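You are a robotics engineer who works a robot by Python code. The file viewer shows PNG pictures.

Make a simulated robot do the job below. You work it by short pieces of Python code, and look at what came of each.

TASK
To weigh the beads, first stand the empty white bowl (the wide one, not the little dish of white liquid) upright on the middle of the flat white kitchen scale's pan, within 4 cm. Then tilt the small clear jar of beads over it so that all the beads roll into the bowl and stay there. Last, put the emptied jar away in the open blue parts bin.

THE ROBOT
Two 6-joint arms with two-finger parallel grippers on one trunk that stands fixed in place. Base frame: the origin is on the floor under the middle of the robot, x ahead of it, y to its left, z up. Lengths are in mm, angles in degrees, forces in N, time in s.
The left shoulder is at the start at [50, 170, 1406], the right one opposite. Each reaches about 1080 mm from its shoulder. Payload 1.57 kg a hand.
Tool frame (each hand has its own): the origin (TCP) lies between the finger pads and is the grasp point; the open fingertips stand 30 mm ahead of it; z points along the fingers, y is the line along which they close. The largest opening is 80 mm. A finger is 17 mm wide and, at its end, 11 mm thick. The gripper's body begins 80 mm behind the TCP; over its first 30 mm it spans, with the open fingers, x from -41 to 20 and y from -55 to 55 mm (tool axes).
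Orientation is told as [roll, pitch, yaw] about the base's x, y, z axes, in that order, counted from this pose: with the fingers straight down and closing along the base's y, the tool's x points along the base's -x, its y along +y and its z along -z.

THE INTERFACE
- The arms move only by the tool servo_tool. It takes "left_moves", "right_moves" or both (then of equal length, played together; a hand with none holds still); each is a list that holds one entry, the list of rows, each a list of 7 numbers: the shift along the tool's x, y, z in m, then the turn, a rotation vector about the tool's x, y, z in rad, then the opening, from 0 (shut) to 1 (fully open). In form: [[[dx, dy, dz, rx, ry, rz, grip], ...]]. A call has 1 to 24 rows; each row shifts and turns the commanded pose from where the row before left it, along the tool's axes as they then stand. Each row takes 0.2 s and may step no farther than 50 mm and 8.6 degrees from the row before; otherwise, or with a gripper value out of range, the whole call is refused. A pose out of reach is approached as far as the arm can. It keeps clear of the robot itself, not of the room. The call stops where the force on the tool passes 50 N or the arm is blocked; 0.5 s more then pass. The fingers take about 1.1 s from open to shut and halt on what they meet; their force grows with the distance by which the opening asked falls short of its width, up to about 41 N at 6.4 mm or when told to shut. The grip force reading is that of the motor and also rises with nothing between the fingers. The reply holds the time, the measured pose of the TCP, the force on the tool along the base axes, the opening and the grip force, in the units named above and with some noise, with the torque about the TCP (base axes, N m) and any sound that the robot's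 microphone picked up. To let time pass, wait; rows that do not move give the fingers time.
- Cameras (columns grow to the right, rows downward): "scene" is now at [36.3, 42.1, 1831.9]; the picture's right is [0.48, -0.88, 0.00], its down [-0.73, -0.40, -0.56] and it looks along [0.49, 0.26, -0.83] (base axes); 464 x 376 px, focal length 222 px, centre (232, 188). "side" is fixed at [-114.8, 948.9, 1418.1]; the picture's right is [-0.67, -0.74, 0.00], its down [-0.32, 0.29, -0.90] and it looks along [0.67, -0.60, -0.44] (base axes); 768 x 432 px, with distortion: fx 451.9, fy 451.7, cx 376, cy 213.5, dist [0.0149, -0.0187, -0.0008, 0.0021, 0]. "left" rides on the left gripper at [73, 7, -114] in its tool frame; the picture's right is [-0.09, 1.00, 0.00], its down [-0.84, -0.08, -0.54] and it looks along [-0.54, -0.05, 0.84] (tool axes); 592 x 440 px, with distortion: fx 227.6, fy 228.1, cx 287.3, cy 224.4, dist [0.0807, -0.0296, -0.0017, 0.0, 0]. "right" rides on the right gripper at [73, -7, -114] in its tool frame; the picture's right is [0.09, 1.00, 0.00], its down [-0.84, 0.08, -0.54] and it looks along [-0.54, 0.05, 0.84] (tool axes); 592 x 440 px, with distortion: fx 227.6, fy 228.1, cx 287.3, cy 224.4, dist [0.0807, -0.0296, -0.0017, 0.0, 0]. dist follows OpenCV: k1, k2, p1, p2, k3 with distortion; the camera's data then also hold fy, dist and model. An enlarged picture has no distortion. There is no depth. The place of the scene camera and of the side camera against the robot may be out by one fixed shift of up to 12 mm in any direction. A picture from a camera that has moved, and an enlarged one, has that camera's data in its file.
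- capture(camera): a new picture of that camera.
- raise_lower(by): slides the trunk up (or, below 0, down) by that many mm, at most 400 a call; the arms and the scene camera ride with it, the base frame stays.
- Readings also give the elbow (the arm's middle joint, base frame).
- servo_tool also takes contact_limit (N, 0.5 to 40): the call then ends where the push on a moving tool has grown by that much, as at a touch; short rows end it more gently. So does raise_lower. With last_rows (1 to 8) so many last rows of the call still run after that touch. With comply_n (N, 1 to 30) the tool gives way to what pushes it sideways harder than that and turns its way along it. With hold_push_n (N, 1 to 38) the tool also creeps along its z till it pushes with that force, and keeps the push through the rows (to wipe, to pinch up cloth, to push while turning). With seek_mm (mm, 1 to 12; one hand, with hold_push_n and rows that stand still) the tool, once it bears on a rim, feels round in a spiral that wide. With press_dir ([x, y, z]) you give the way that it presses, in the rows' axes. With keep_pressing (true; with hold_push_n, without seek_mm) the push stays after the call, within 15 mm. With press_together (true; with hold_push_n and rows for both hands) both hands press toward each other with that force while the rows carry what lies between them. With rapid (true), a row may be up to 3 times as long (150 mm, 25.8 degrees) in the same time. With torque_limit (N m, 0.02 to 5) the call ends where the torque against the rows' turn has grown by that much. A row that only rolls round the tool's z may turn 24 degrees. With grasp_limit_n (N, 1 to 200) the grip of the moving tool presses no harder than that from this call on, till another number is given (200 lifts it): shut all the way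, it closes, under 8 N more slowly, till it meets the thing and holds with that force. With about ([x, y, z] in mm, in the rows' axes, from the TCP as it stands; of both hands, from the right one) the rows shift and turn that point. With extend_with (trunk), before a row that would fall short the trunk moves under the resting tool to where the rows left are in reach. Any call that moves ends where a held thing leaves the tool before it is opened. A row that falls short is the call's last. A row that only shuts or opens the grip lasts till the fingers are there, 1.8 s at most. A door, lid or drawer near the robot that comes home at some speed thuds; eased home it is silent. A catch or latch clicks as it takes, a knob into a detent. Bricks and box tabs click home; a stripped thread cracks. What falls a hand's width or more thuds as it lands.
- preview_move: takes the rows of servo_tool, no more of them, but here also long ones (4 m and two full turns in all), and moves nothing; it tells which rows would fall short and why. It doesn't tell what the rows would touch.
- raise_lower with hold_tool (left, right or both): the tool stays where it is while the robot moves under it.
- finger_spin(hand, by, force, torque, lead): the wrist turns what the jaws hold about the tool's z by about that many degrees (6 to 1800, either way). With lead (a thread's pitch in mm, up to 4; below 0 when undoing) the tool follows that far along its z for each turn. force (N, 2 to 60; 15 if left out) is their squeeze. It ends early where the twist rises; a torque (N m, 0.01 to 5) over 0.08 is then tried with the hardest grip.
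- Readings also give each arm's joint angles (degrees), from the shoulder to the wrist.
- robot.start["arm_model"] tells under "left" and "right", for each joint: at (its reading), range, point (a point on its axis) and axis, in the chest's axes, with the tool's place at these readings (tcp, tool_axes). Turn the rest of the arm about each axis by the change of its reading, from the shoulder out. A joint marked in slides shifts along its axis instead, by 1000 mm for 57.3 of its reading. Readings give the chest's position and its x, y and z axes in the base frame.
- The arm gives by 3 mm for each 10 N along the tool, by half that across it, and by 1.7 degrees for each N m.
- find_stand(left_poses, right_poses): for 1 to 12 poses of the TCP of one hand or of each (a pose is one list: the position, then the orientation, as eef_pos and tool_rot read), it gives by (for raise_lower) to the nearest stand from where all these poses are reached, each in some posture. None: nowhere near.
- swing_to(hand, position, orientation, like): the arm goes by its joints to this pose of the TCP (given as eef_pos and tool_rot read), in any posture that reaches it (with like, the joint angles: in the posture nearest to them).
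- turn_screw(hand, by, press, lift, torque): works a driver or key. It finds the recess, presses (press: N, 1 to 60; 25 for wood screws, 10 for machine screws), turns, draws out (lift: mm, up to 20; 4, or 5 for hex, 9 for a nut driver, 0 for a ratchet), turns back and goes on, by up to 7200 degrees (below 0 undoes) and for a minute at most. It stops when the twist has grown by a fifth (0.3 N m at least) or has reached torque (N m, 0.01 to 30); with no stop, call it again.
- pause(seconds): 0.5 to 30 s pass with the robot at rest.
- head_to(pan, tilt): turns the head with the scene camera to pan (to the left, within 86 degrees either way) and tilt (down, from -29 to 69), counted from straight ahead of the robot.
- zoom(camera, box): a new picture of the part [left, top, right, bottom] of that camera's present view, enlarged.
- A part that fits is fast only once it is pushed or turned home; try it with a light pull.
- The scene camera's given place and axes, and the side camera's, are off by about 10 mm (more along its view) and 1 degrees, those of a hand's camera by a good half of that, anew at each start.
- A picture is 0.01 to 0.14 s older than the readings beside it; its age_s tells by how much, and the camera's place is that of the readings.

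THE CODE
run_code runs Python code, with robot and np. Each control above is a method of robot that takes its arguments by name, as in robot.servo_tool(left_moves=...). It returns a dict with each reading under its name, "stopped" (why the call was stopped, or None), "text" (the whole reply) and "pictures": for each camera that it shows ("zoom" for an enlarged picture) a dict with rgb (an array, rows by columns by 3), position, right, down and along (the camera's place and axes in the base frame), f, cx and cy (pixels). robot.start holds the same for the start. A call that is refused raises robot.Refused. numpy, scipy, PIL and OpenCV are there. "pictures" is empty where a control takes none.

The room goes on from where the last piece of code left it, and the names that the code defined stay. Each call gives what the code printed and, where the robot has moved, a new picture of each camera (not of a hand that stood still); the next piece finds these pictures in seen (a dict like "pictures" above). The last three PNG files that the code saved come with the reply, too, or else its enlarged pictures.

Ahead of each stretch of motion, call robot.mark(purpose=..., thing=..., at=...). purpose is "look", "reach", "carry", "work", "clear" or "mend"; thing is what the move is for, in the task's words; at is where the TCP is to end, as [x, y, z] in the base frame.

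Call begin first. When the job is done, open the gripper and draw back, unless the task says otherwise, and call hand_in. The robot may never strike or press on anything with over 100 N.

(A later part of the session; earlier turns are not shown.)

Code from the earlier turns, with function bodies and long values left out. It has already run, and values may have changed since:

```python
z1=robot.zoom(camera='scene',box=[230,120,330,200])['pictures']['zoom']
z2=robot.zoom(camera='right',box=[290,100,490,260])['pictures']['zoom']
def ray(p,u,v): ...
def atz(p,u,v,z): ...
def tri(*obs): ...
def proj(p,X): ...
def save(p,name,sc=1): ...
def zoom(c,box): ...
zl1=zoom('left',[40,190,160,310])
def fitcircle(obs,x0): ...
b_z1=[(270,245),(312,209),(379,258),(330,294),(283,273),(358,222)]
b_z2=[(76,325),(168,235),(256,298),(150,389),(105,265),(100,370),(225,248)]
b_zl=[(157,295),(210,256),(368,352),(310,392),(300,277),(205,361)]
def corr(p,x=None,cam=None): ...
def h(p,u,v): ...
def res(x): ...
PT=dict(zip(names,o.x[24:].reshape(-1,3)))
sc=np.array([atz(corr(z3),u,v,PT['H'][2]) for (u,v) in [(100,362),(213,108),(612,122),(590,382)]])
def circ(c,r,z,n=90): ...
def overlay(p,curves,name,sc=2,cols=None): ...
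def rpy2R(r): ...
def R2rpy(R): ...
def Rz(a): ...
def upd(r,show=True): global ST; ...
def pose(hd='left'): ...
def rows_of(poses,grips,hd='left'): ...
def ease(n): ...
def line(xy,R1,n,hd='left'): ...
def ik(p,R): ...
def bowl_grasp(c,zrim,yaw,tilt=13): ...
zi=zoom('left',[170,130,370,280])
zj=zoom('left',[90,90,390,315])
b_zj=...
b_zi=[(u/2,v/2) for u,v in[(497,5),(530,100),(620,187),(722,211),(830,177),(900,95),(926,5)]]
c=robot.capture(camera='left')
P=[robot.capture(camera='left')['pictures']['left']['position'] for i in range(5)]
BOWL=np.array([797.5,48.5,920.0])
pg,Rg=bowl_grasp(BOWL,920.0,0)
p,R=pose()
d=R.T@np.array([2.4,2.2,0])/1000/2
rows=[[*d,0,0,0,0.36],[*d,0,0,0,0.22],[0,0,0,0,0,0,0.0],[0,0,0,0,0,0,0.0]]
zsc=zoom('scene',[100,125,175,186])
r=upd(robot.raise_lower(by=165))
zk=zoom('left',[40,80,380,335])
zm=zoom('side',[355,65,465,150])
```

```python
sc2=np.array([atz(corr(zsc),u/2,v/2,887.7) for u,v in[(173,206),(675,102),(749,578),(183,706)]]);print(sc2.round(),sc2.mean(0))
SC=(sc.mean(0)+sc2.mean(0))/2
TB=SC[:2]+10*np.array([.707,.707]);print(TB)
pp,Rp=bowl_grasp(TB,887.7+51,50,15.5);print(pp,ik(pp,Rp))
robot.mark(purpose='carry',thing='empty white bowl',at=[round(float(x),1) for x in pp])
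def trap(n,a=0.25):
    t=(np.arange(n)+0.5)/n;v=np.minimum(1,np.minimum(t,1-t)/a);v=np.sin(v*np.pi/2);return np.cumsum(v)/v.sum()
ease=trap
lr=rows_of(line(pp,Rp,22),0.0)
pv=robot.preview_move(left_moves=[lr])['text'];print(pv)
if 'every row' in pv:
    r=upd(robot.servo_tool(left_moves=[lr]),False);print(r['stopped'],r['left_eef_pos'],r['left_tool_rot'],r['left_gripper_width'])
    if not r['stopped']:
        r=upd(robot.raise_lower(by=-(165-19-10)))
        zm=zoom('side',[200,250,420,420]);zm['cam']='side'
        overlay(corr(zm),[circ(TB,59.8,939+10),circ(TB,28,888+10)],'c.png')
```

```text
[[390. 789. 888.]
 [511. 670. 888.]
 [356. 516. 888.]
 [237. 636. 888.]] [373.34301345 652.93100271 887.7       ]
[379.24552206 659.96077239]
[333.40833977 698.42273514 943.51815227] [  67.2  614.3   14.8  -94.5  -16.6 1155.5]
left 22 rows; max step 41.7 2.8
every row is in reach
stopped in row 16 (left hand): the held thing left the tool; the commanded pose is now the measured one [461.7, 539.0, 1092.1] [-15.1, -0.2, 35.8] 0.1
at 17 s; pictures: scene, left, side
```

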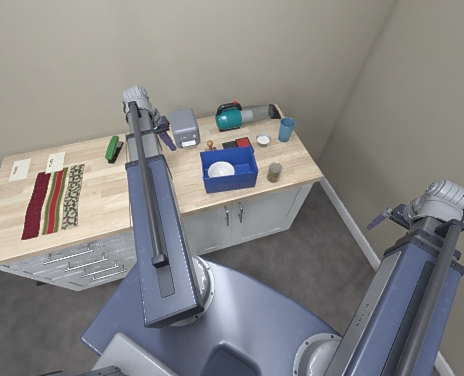

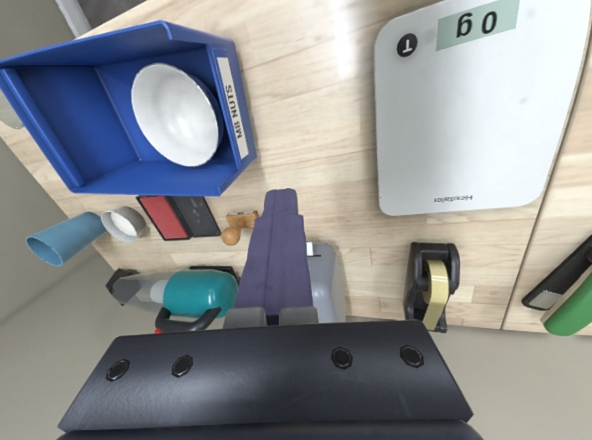

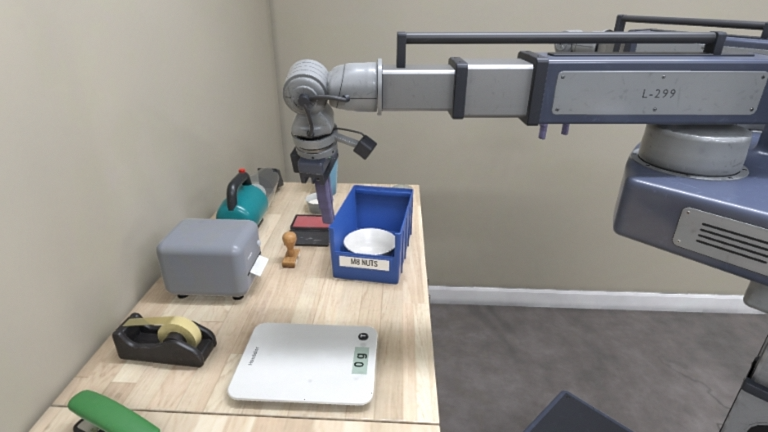

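```python
print(r['text'])
print(np.round(lr,4))
zn=zoom('left',[80,30,290,188]);zn['cam']='left';save(zn,'a.png',2)
zo=zoom('scene',[192,138,268,200]);zo['cam']='scene';save(zo,'b.png',2)
zp=zoom('side',[300,180,440,290]);zp['cam']='side';save(zp,'c.png',2)
```

```text
clock: 17.1
left_eef_pos: [461.7, 539.0, 1092.1]
left_tool_rot: [-15.1, -0.2, 35.8]
left_force: [0.2, 0.0, 0.4]
left_moment: [-0.01, 0.04, 0.02]
left_gripper_width: 0.1
left_grip_force: 31.3
left_joint angles: [47.6, 0.0, 4.6, 4.6, 14.8, -92.9, -11.6]
left_elbow: [359.6, 511.1, 1305.2]
right_eef_pos: [480.5, -270.9, 1085.4]
right_tool_rot: [0.3, 0.0, -12.8]
right_force: [-0.8, 0.4, -0.2]
right_moment: [0.01, -0.04, -0.02]
right_gripper_width: 79.9
right_grip_force: 0.0
right_joint angles: [13.4, 0.0, 0.6, 1.8, 0.3, -89.9, -0.6]
right_elbow: [377.8, -249.3, 1307.2]
left joints allow a turn about the tool's z of: [160.0, -180.0]
trunk travel left (down, up): [-810.0, 160.0]
chest position: [0.3, 1.2, 1303.0]
chest axes: [[1.0, 0.0, -0.0002], [0.0, 1.0, -0.0003], [0.0002, 0.0003, 1.0]]
head pan, tilt: [28.5, 56.2]
stopped in row 16 (left hand): the held thing left the tool; the commanded pose is now the measured one
[[ 0.0036  0.0046 -0.0011  0.0003 -0.0017 -0.0067  0.    ]
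 [ 0.0106  0.0134 -0.0031  0.001  -0.005  -0.0194  0.    ]
 [ 0.0162  0.0214 -0.005   0.0016 -0.0078 -0.0307  0.    ]
 [ 0.0199  0.0281 -0.0066  0.002  -0.01   -0.0394  0.    ]
 [ 0.0213  0.0329 -0.0078  0.0023 -0.0115 -0.0449  0.    ]
 [ 0.0206  0.0352 -0.0085  0.0024 -0.0119 -0.0468  0.    ]
 [ 0.0188  0.0361 -0.0088  0.0024 -0.0119 -0.0468  0.    ]
 [ 0.017   0.0369 -0.0091  0.0024 -0.0119 -0.0468  0.    ]
 [ 0.0151  0.0376 -0.0094  0.0024 -0.0119 -0.0468  0.    ]
 [ 0.0133  0.0383 -0.0097  0.0024 -0.0119 -0.0468  0.    ]
 [ 0.0113  0.0388 -0.0099  0.0024 -0.0119 -0.0468  0.    ]
 [ 0.0094  0.0393 -0.0101  0.0024 -0.0119 -0.0468  0.    ]
 [ 0.0074  0.0397 -0.0103  0.0024 -0.0119 -0.0468  0.    ]
 [ 0.0054  0.0399 -0.0105  0.0024 -0.0119 -0.0468  0.    ]
 [ 0.0034  0.0401 -0.0106  0.0024 -0.0119 -0.0468  0.    ]
 [ 0.0014  0.0402 -0.0108  0.0024 -0.0119 -0.0468  0.    ]
 [-0.0006  0.0402 -0.0109  0.0024 -0.0119 -0.0468  0.    ]
 [-0.0025  0.0385 -0.0105  0.0023 -0.0115 -0.0449  0.    ]
 [-0.0038  0.0336 -0.0092  0.002  -0.01   -0.0394  0.    ]
 [-0.0041  0.026  -0.0072  0.0016 -0.0078 -0.0307  0.    ]
 [-0.0031  0.0164 -0.0046  0.001  -0.005  -0.0194  0.    ]
 [-0.0012  0.0056 -0.0016  0.0003 -0.0017 -0.0067  0.    ]]
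at 17 s; pictures: a.png, b.png, c.png
```

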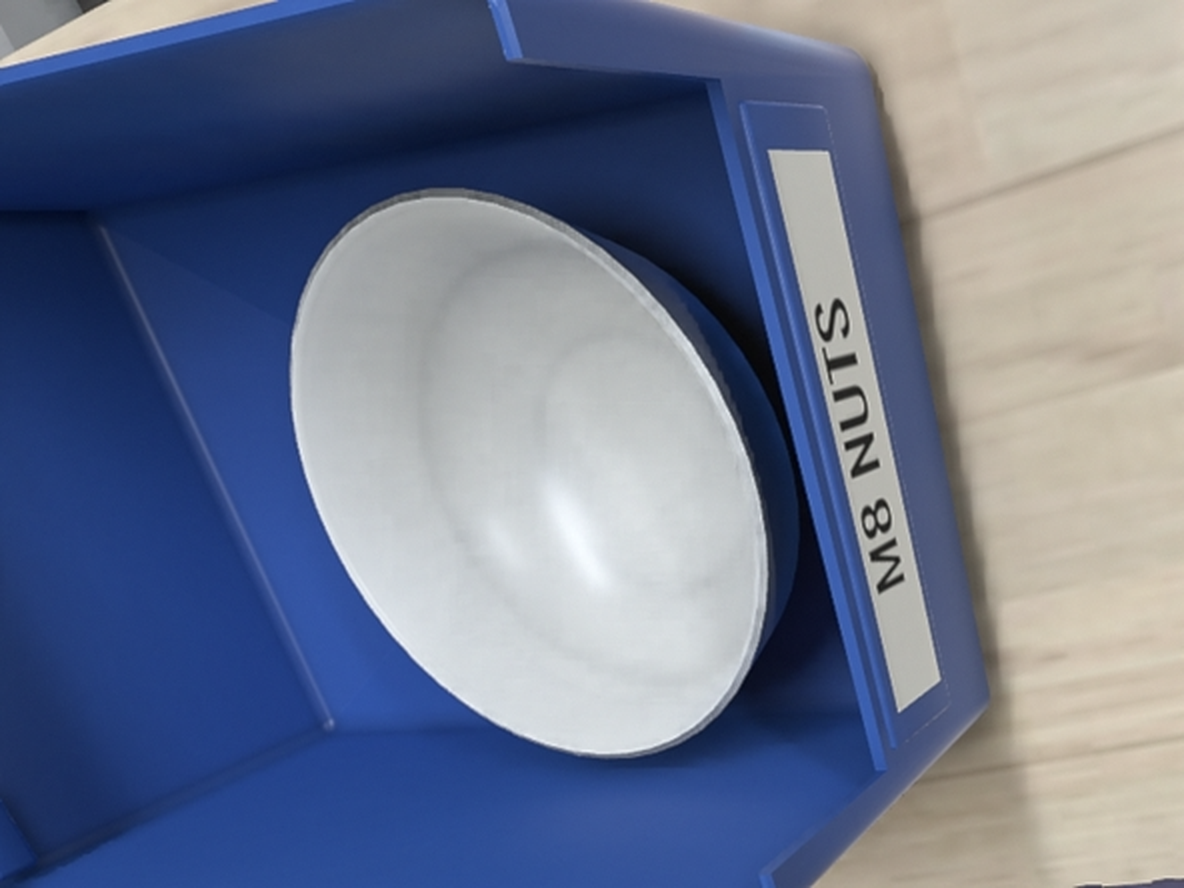

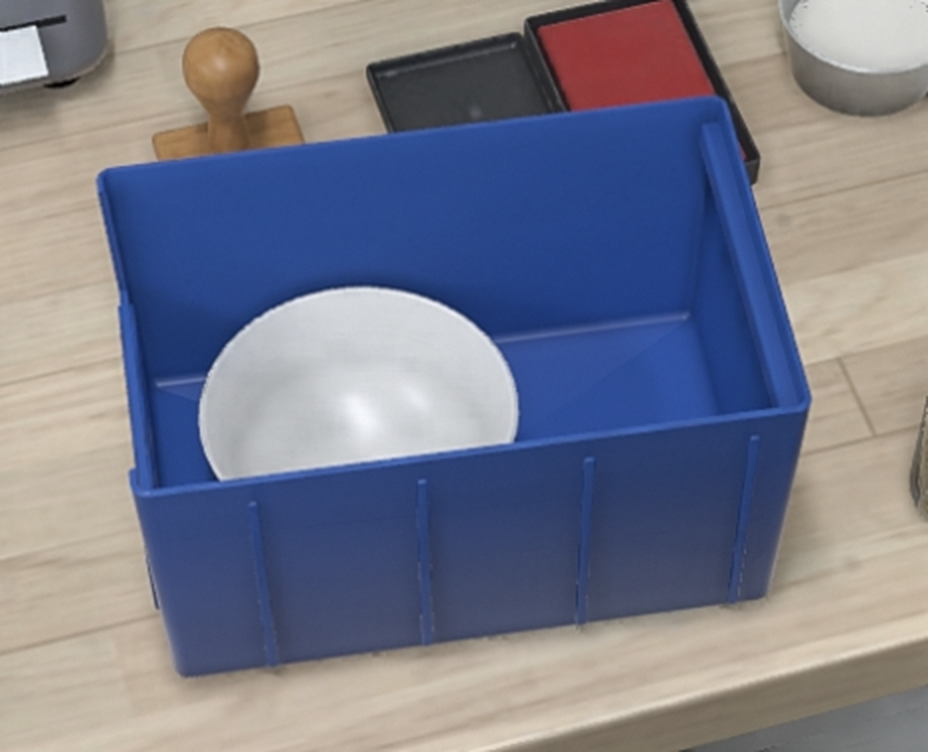

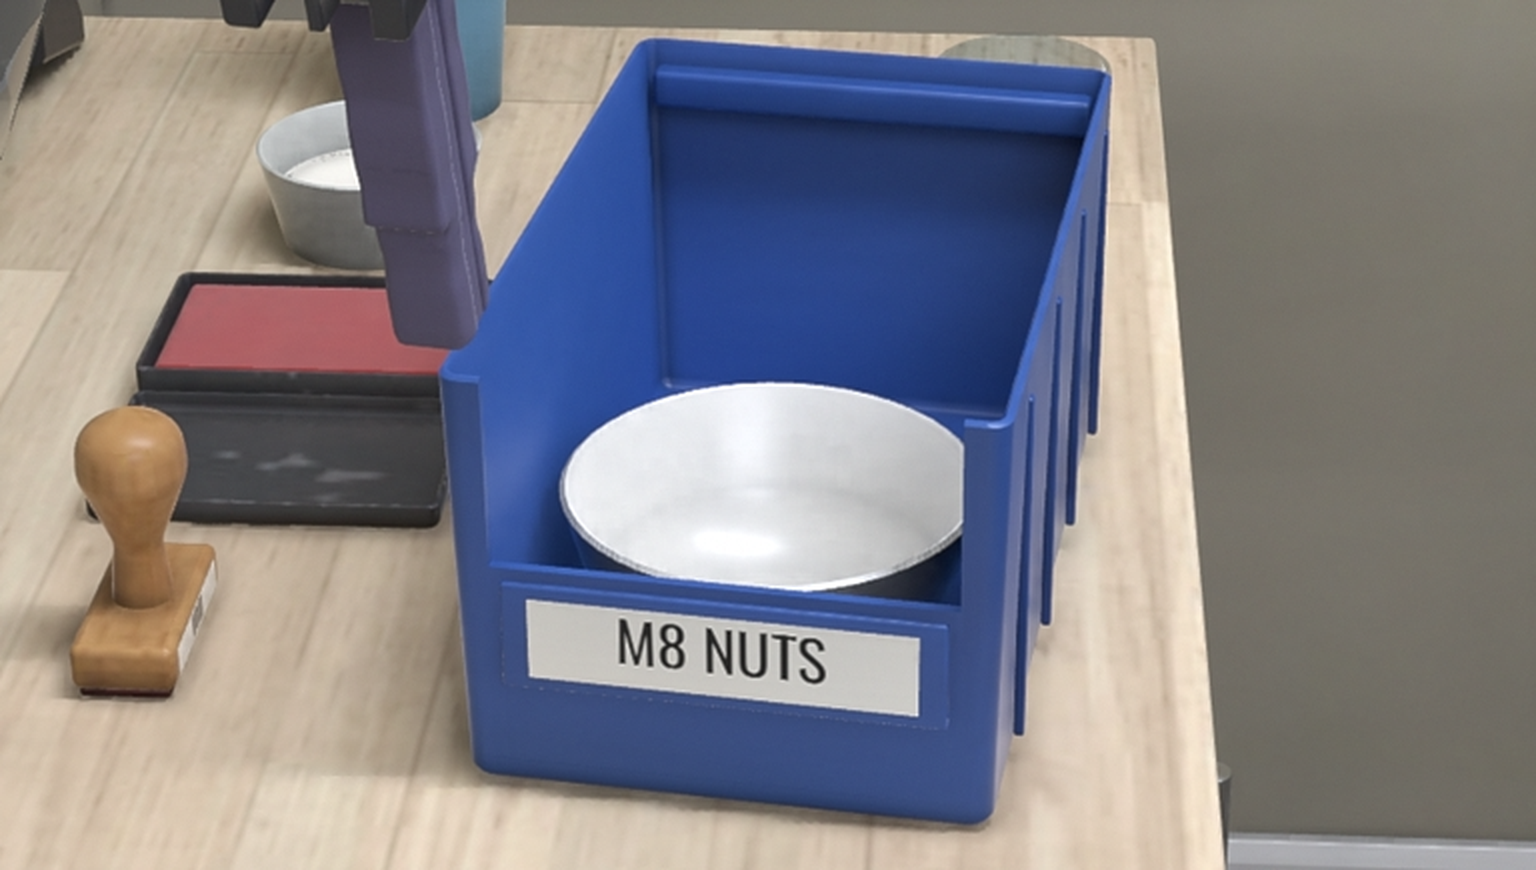

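```python
H=lambda L:[(u/2,v/2) for u,v in L]
b_zn=H([(290,365),(320,258),(435,187),(570,228),(680,322),(750,450),(777,590),(745,690),(620,757),(480,708),(370,590),(310,470)])
b_zo=H([(199,412),(240,327),(358,286),(470,322),(519,408),(212,470)])
b_zp=H([(559,487),(620,415),(770,381),(920,413),(930,553),(800,592),(620,560)])
fb=fitcircle([(corr(zn),b_zn),(corr(zo),b_zo),(corr(zp),b_zp)],[545,365,926,59]);print(fb)
for nm,a,b in[('binBN',(809,407),(1110,73)),('binBF',(722,97),(642,41)),('binFN',(137,496),(1014,424)),('binFF',(99,173),(441,372))]:
    print(nm,tri(h(corr(zo),*a),h(corr(zp),*b)),PT[nm].round(1))
BINF=(PT['binFN']+PT['binFF'])/2;BINB=(PT['binBN']+PT['binBF'])/2
ub=(BINB-BINF)[:2];Lb=np.linalg.norm(ub);ub/=Lb;vb=np.array([-ub[1],ub[0]])
B2=fb[0][:3];print(Lb,np.degrees(np.arctan2(ub[1],ub[0])),(B2-BINF)[:2]@ub,(B2-BINF)[:2]@vb)
```

```text
(array([547.8, 365.6, 923.6,  59.9]), np.float64(0.98))
binBN (array([576.2, 199.9, 994.1]), [0.5, 0.5]) [576.4 199.8 993.1]
binBF (array([693.9, 288.6, 992.8]), [0.3, 0.3]) [692.1 287.6 992.5]
binFN (array([435.1, 382.7, 995. ]), [0.6, 0.6]) [435.9 382.9 993.5]
binFF (array([551.9, 472.3, 994.7]), [0.3, 0.3]) [552.7 471.6 993.4]
230.80380831943873 -52.68158974039995 81.4469851495403 5.160567080723734
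at 17 s; pictures: none, as the robot has not moved
```

```python
def bowl_grasp2(c,zrim,yaw,tilt=15):
    R=rpy2R([tilt,0,yaw]);n=-Rz(yaw)@np.array([0,1,0])
    rim=np.r_[c[:2],zrim]+58.3*n
    return rim-3*R[:,2],R
pg,Rg=bowl_grasp2(B2,923.6,37.3);print(pg,ik(pg,Rg))
robot.mark(purpose='mend',thing='empty white bowl',at=[round(float(x),1) for x in pg])
lr=rows_of(line(pg,Rg,9),0.42)
def go(rows,**k):
    pv=robot.preview_move(left_moves=[rows])['text']
    if 'every row' not in pv: raise RuntimeError(pv)
    r=upd(robot.servo_tool(left_moves=[rows],**k),False);brief(r)
    if r['stopped']: raise RuntimeError(r['text'])
    return r
def brief(r): print({k.replace('left_',''):r.get(k) for k in('clock','stopped','left_eef_pos','left_tool_rot','left_force','left_mean force','left_moment','left_gripper_width','left_grip_force','left_joint angles')},[l for l in r['text'].split('\n') if 'sound' in l or 'heard' in l])
def rl(by,**k):
    r=upd(robot.raise_lower(by=float(by),**k),False);brief(r);return r
go(lr)
r=rl(pg[2]+22-pose()[0][2])
zk=zoom('left',[170,70,510,325]);zk['cam']='left'
overlay(corr(zk),[circ(B2,59.8,923.6)],'a.png')
zp=zoom('side',[270,130,490,290]);zp['cam']='side';save(zp,'c.png',2)
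```

```text
[583.59964775 318.60624501 926.49777748] [  10.3  576.9  -13.4  -96.7   26.2 1139. ]
left 9 rows; max step 34.0 4.1
{'clock': 19.3, 'stopped': None, 'eef_pos': [583.4, 316.0, 1091.4], 'tool_rot': [15.1, -0.2, 37.1], 'force': [-0.4, -1.1, -0.3], 'mean force': None, 'moment': [0.03, -0.02, -0.02], 'gripper_width': 33.7, 'grip_force': 0.0, 'joint angles': [10.0, 0.0, 5.0, 5.0, -13.6, -96.6, 26.3]} []
{'clock': 21.5, 'stopped': None, 'eef_pos': [583.5, 315.0, 949.7], 'tool_rot': [15.0, -0.2, 37.1], 'force': [0.1, 0.2, 0.1], 'mean force': None, 'moment': [-0.01, 0.0, 0.0], 'gripper_width': 33.7, 'grip_force': 0.1, 'joint angles': [10.1, 0.0, 5.0, 5.0, -13.5, -96.6, 26.2]} []
at 22 s; pictures: scene, right, left, side, a.png, c.png
```

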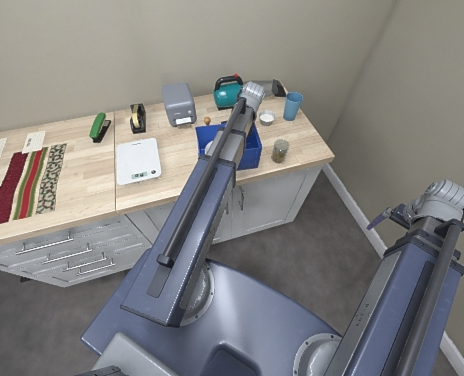

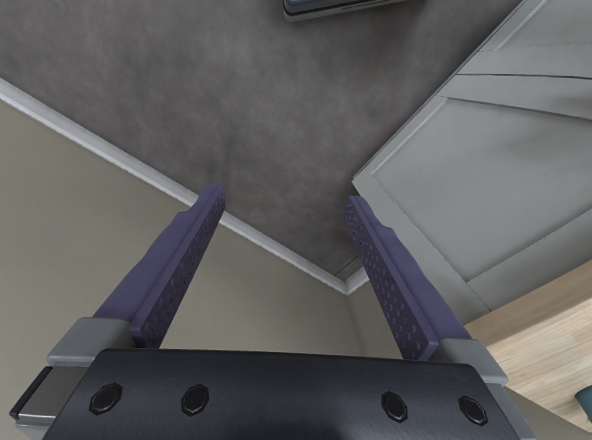

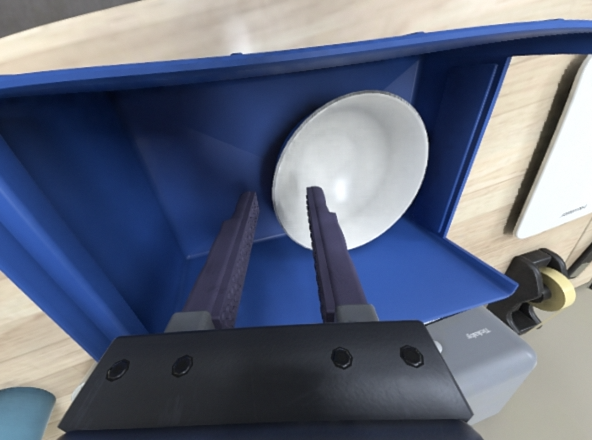

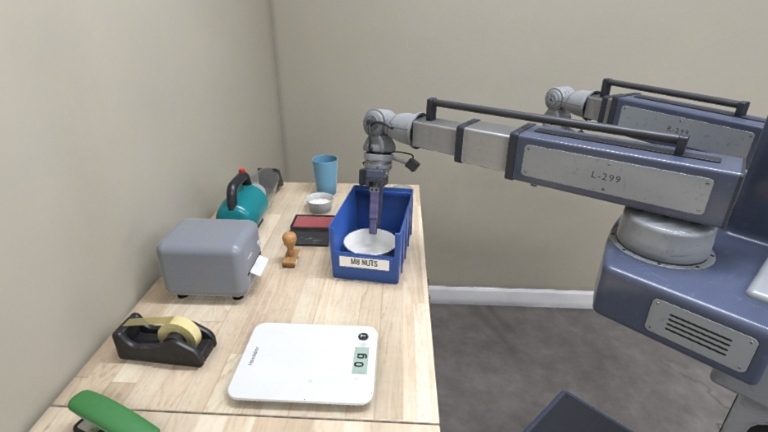

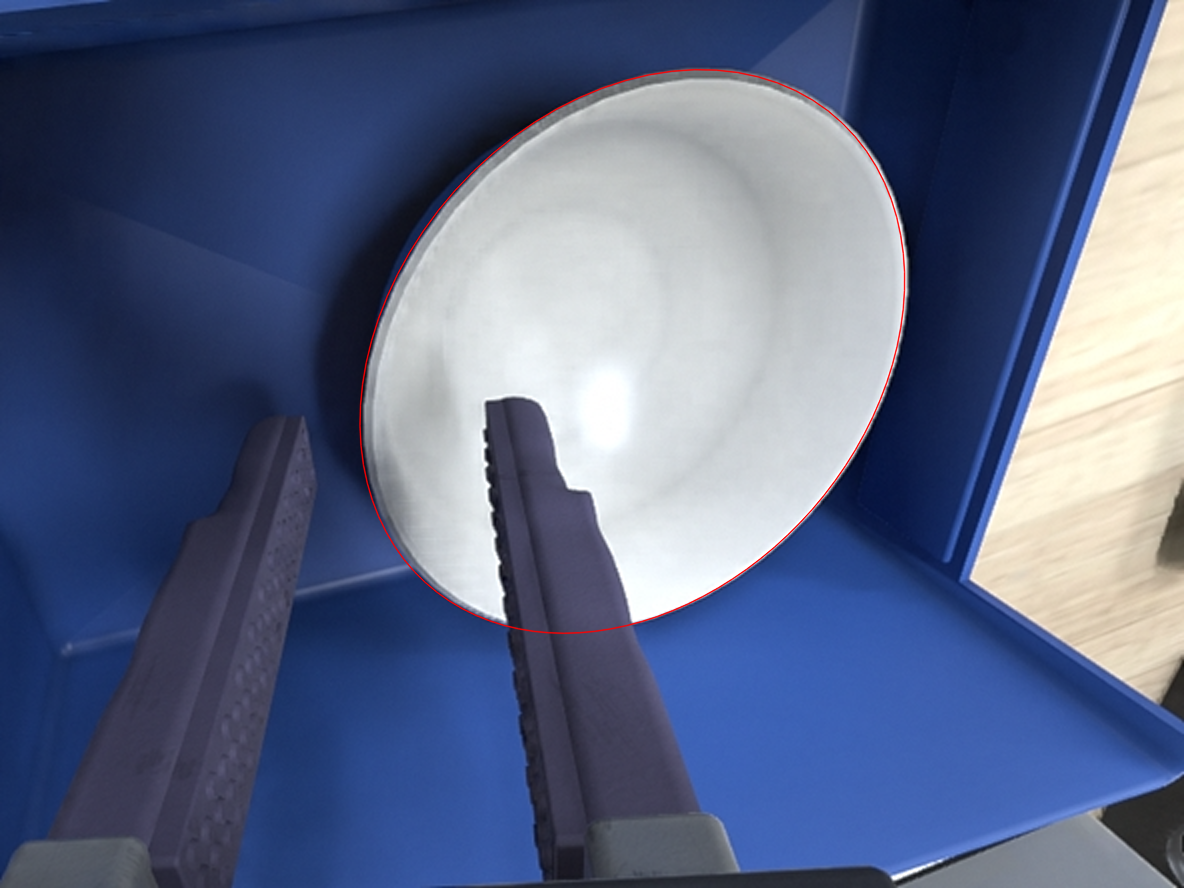

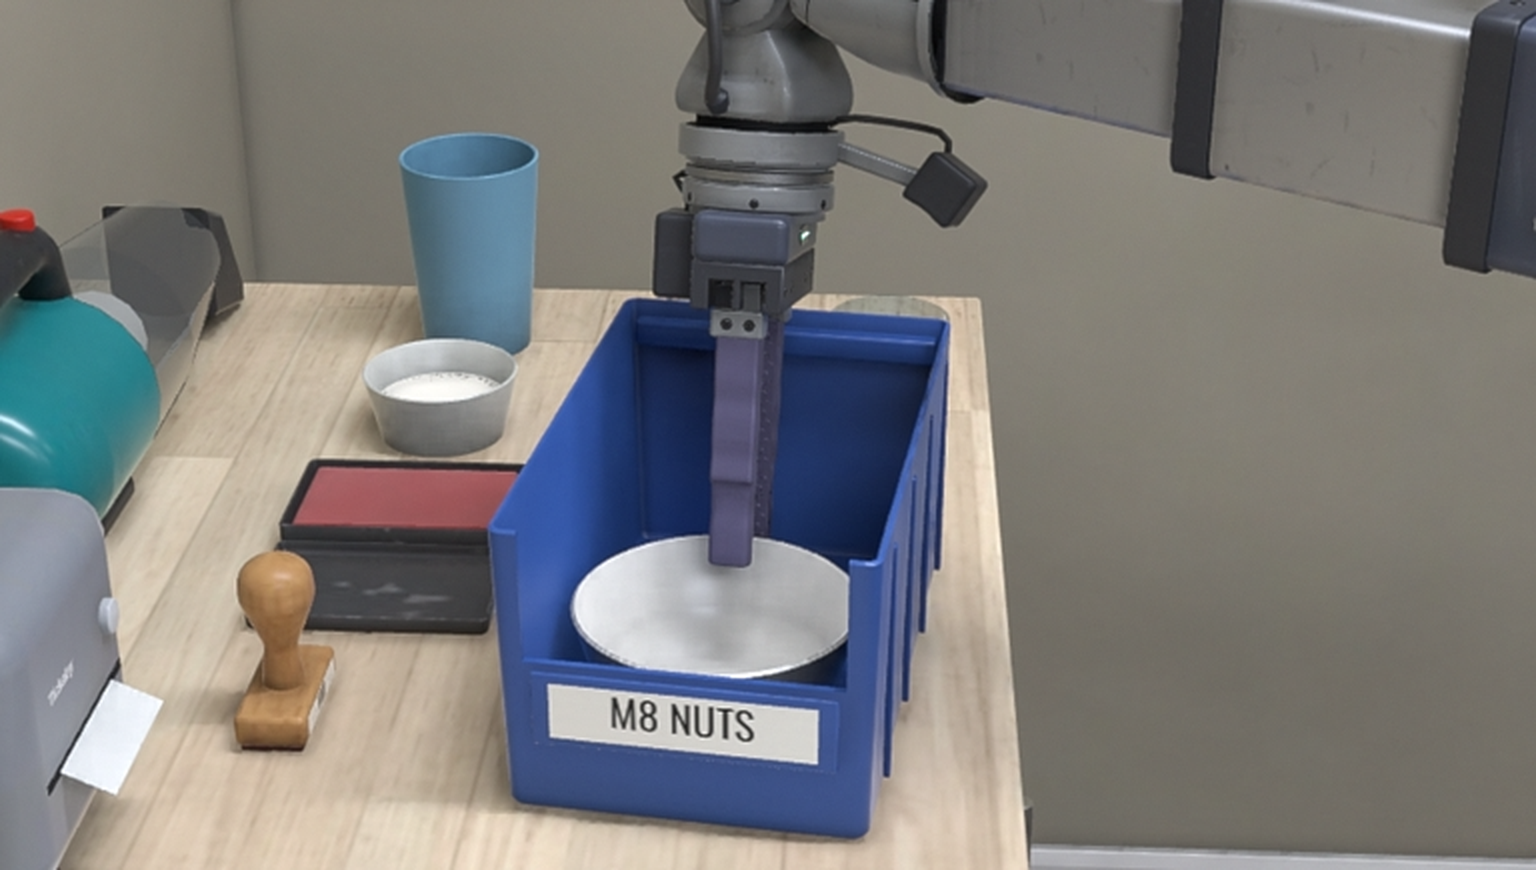

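```python
r=rl(-23,contact_limit=6)
p,R=pose();d=R.T@np.array([0,3.0,0])/1000/2
rows=[[*d,0,0,0,0.3],[*d,0,0,0,0.18],[0,0,0,0,0,0,0.0],[0,0,0,0,0,0,0.0]]
r=go([[float(x) for x in q] for q in rows],grasp_limit_n=200)
zk=zoom('left',[200,60,540,315]);zk['cam']='left'
overlay(corr(zk),[circ(B2,59.8,923.6)],'a.png')
```

```text
{'clock': 23.4, 'stopped': None, 'eef_pos': [583.8, 317.1, 926.3], 'tool_rot': [15.0, -0.2, 37.1], 'force': [-0.1, -0.4, -0.3], 'mean force': None, 'moment': [-0.02, 0.0, -0.01], 'gripper_width': 33.7, 'grip_force': 0.0, 'joint angles': [10.1, 0.0, 5.0, 5.0, -13.5, -96.6, 26.2]} []
{'clock': 25.0, 'stopped': None, 'eef_pos': [583.4, 319.5, 927.3], 'tool_rot': [15.0, -0.2, 37.1], 'force': [-0.3, 0.5, -0.6], 'mean force': [0.24, -0.05, 0.49], 'moment': [0.03, -0.02, 0.01], 'gripper_width': 1.7, 'grip_force': 41.2, 'joint angles': [10.3, 0.0, 5.0, 5.0, -13.5, -96.5, 26.0]} []
at 25 s; pictures: scene, right, left, side, a.png
```

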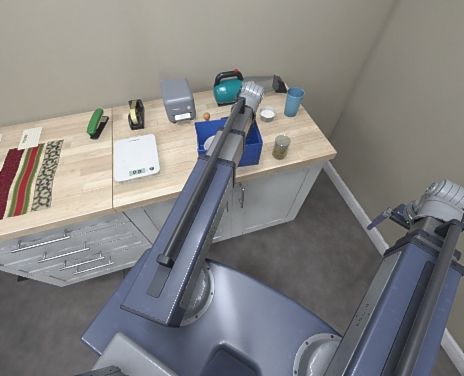

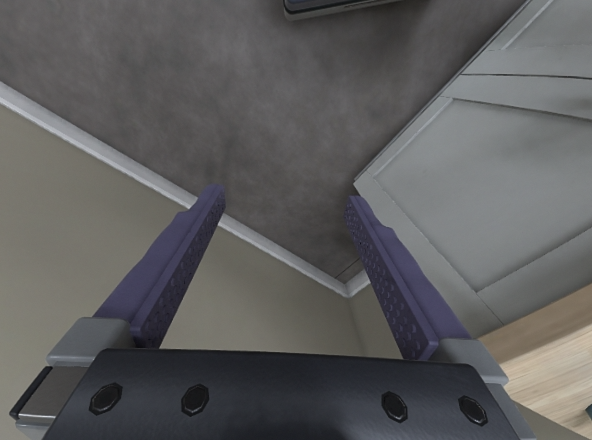

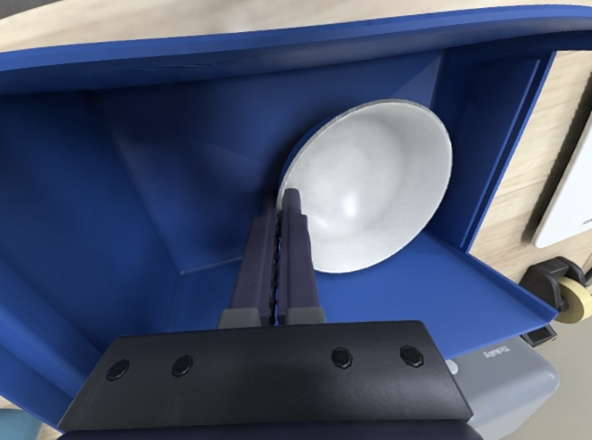

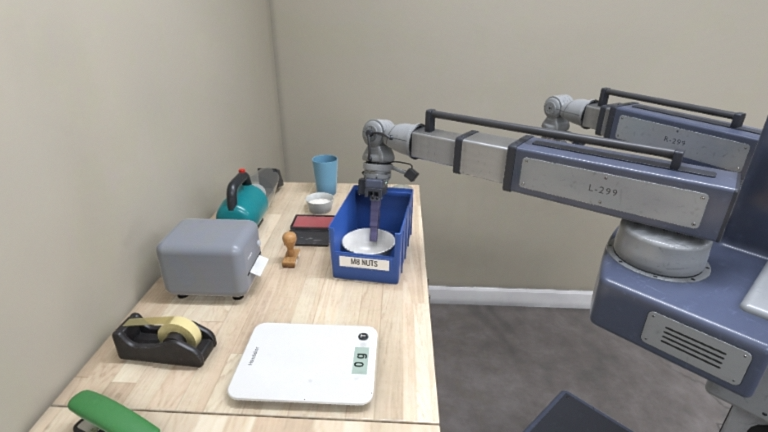

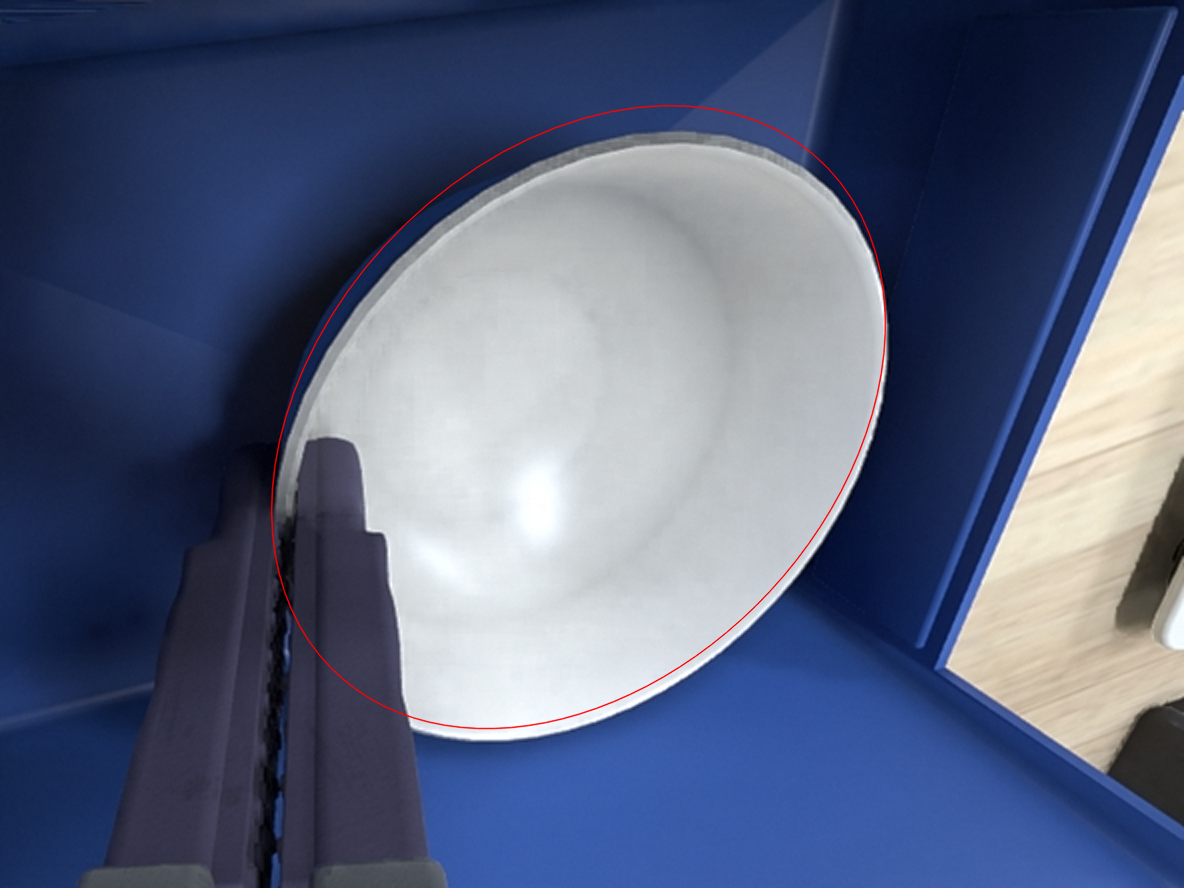

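```python
pp,Rp=bowl_grasp2(TB-4*vb,887.7+51,37.3);print(pp,ik(pp,Rp))
robot.mark(purpose='carry',thing='empty white bowl',at=[round(float(x),1) for x in pp])
r=rl(140)
zk2=zoom('left',[200,60,540,315]);zk2['cam']='left'
overlay(corr(zk2),[circ(B2[:2]+4*vb,59.8,923.6+140)],'a.png')
zp=zoom('side',[300,110,460,220]);zp['cam']='side';overlay(corr(zp),[circ(B2[:2]+4*vb,59.8,923.6+140),circ(B2[:2]+4*vb,28,872.6+140)],'c.png')
```

```text
[411.86405491 610.54204152 941.59777748] [  45.   559.5  -14.9  -88.    -7.4 1154.1]
{'clock': 27.2, 'stopped': None, 'eef_pos': [582.9, 319.5, 1065.6], 'tool_rot': [15.2, 0.0, 37.1], 'force': [-0.6, -0.2, -0.6], 'mean force': None, 'moment': [-0.01, 0.01, 0.0], 'gripper_width': 1.7, 'grip_force': 41.6, 'joint angles': [10.3, 0.0, 5.1, 5.1, -13.7, -96.8, 26.0]} []
at 27 s; pictures: scene, right, left, side, a.png, c.png
```

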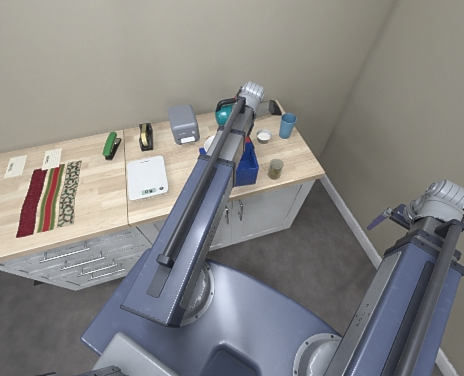

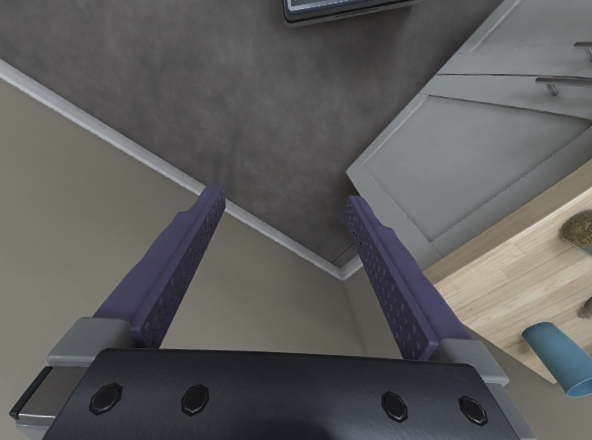

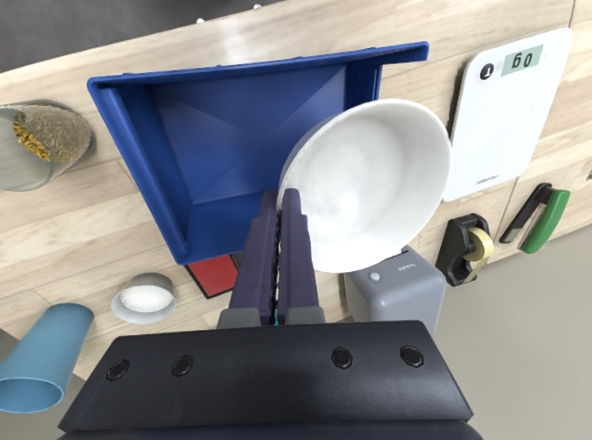

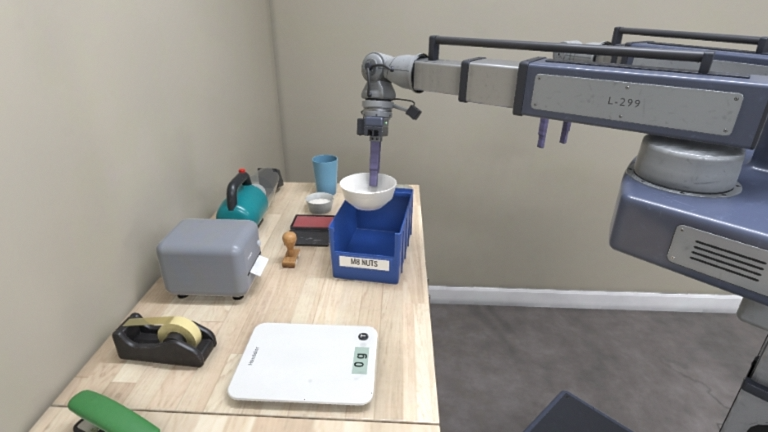

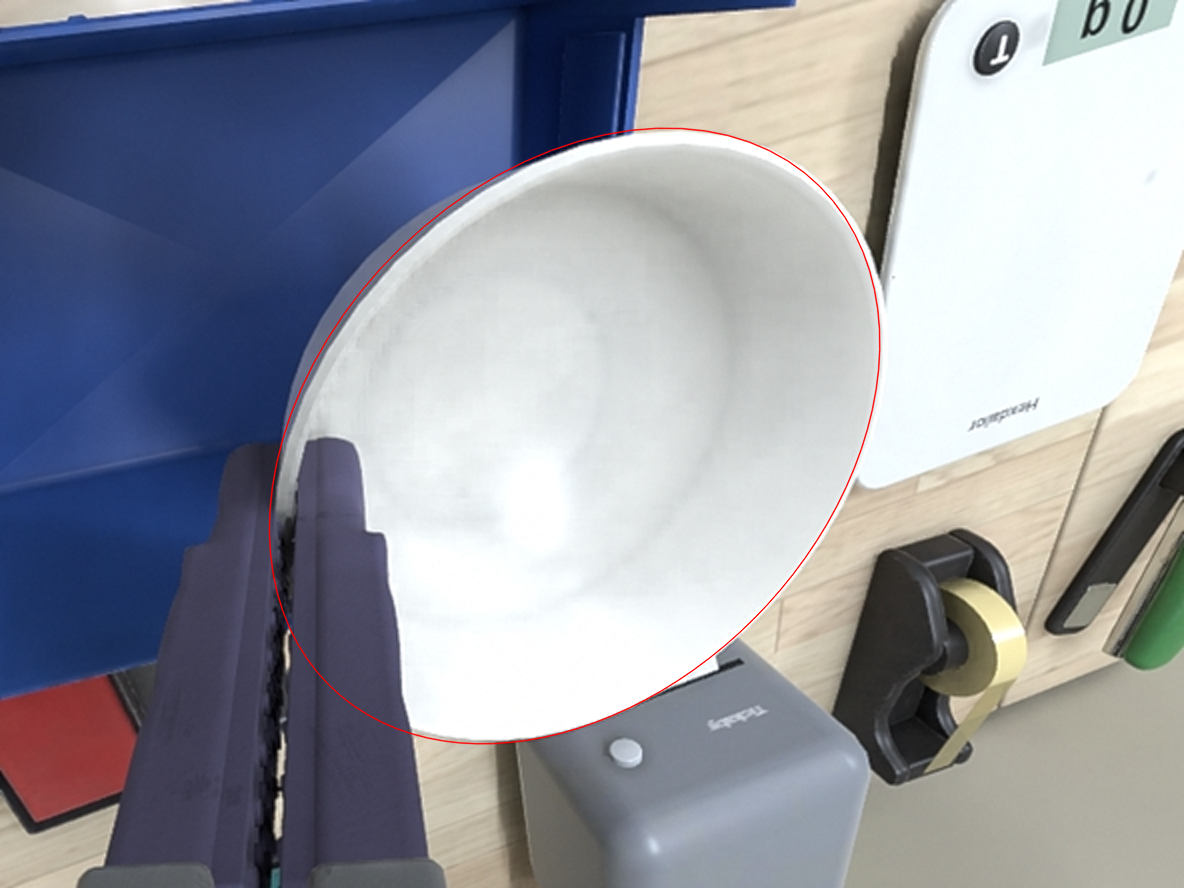

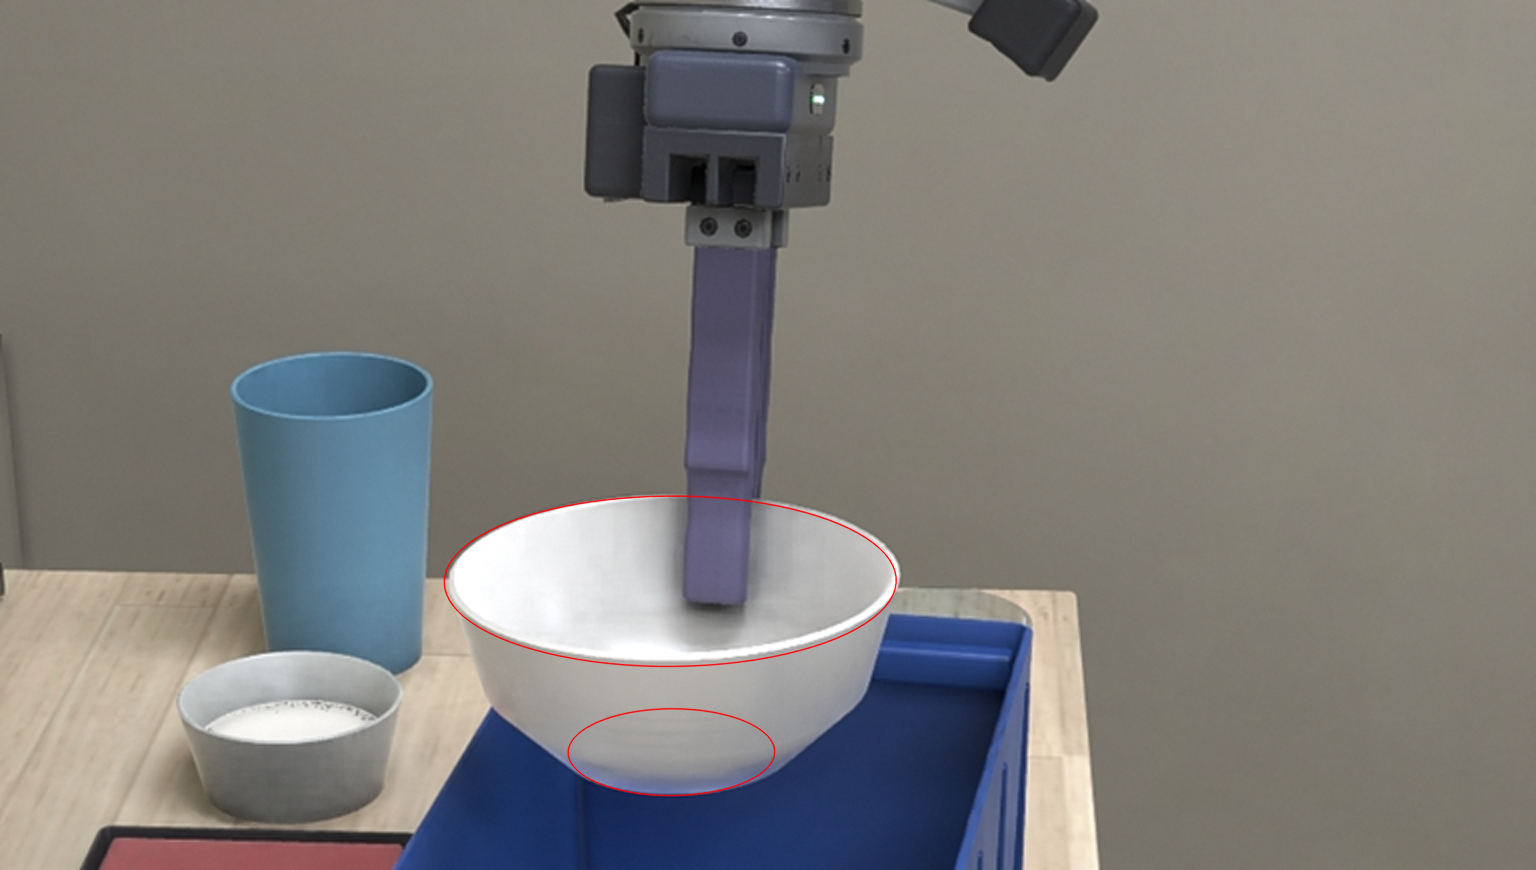

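```python
go(rows_of(line(pp,Rp,18),0.0))
r=rl(pp[2]+9-pose()[0][2])
if not r['stopped']:
    r=rl(-11,contact_limit=2.0)
zm=zoom('side',[200,250,420,420]);zm['cam']='side'
overlay(corr(zm),[circ(TB,59.8,938.7),circ(TB,28,887.7)],'c.png')
```

```text
left 18 rows; max step 22.9 0.0
{'clock': 31.5, 'stopped': None, 'eef_pos': [411.6, 611.6, 1065.9], 'tool_rot': [15.1, 0.0, 37.4], 'force': [-0.8, -0.2, -0.5], 'mean force': None, 'moment': [-0.04, -0.01, 0.0], 'gripper_width': 1.7, 'grip_force': 41.2, 'joint angles': [44.9, 0.0, 4.6, 4.6, -14.9, -88.1, -7.1]} []
{'clock': 33.4, 'stopped': None, 'eef_pos': [413.3, 610.3, 949.9], 'tool_rot': [15.1, 0.0, 37.4], 'force': [0.2, 0.5, -0.5], 'mean force': None, 'moment': [-0.01, -0.04, -0.02], 'gripper_width': 1.7, 'grip_force': 40.6, 'joint angles': [44.8, 0.0, 4.6, 4.6, -14.9, -88.1, -7.0]} []
{'clock': 34.9, 'stopped': 'the force on the tool changed by as much as was asked; the commanded pose is now the measured one', 'eef_pos': [414.2, 609.5, 940.2], 'tool_rot': [15.2, -0.1, 37.4], 'force': [-0.6, 0.4, 0.5], 'mean force': None, 'moment': [0.0, -0.01, -0.03], 'gripper_width': 1.7, 'grip_force': 40.5, 'joint angles': [44.8, 0.0, 4.6, 4.6, -15.0, -88.0, -7.0]} []
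at 35 s; pictures: scene, right, left, side, c.png
```

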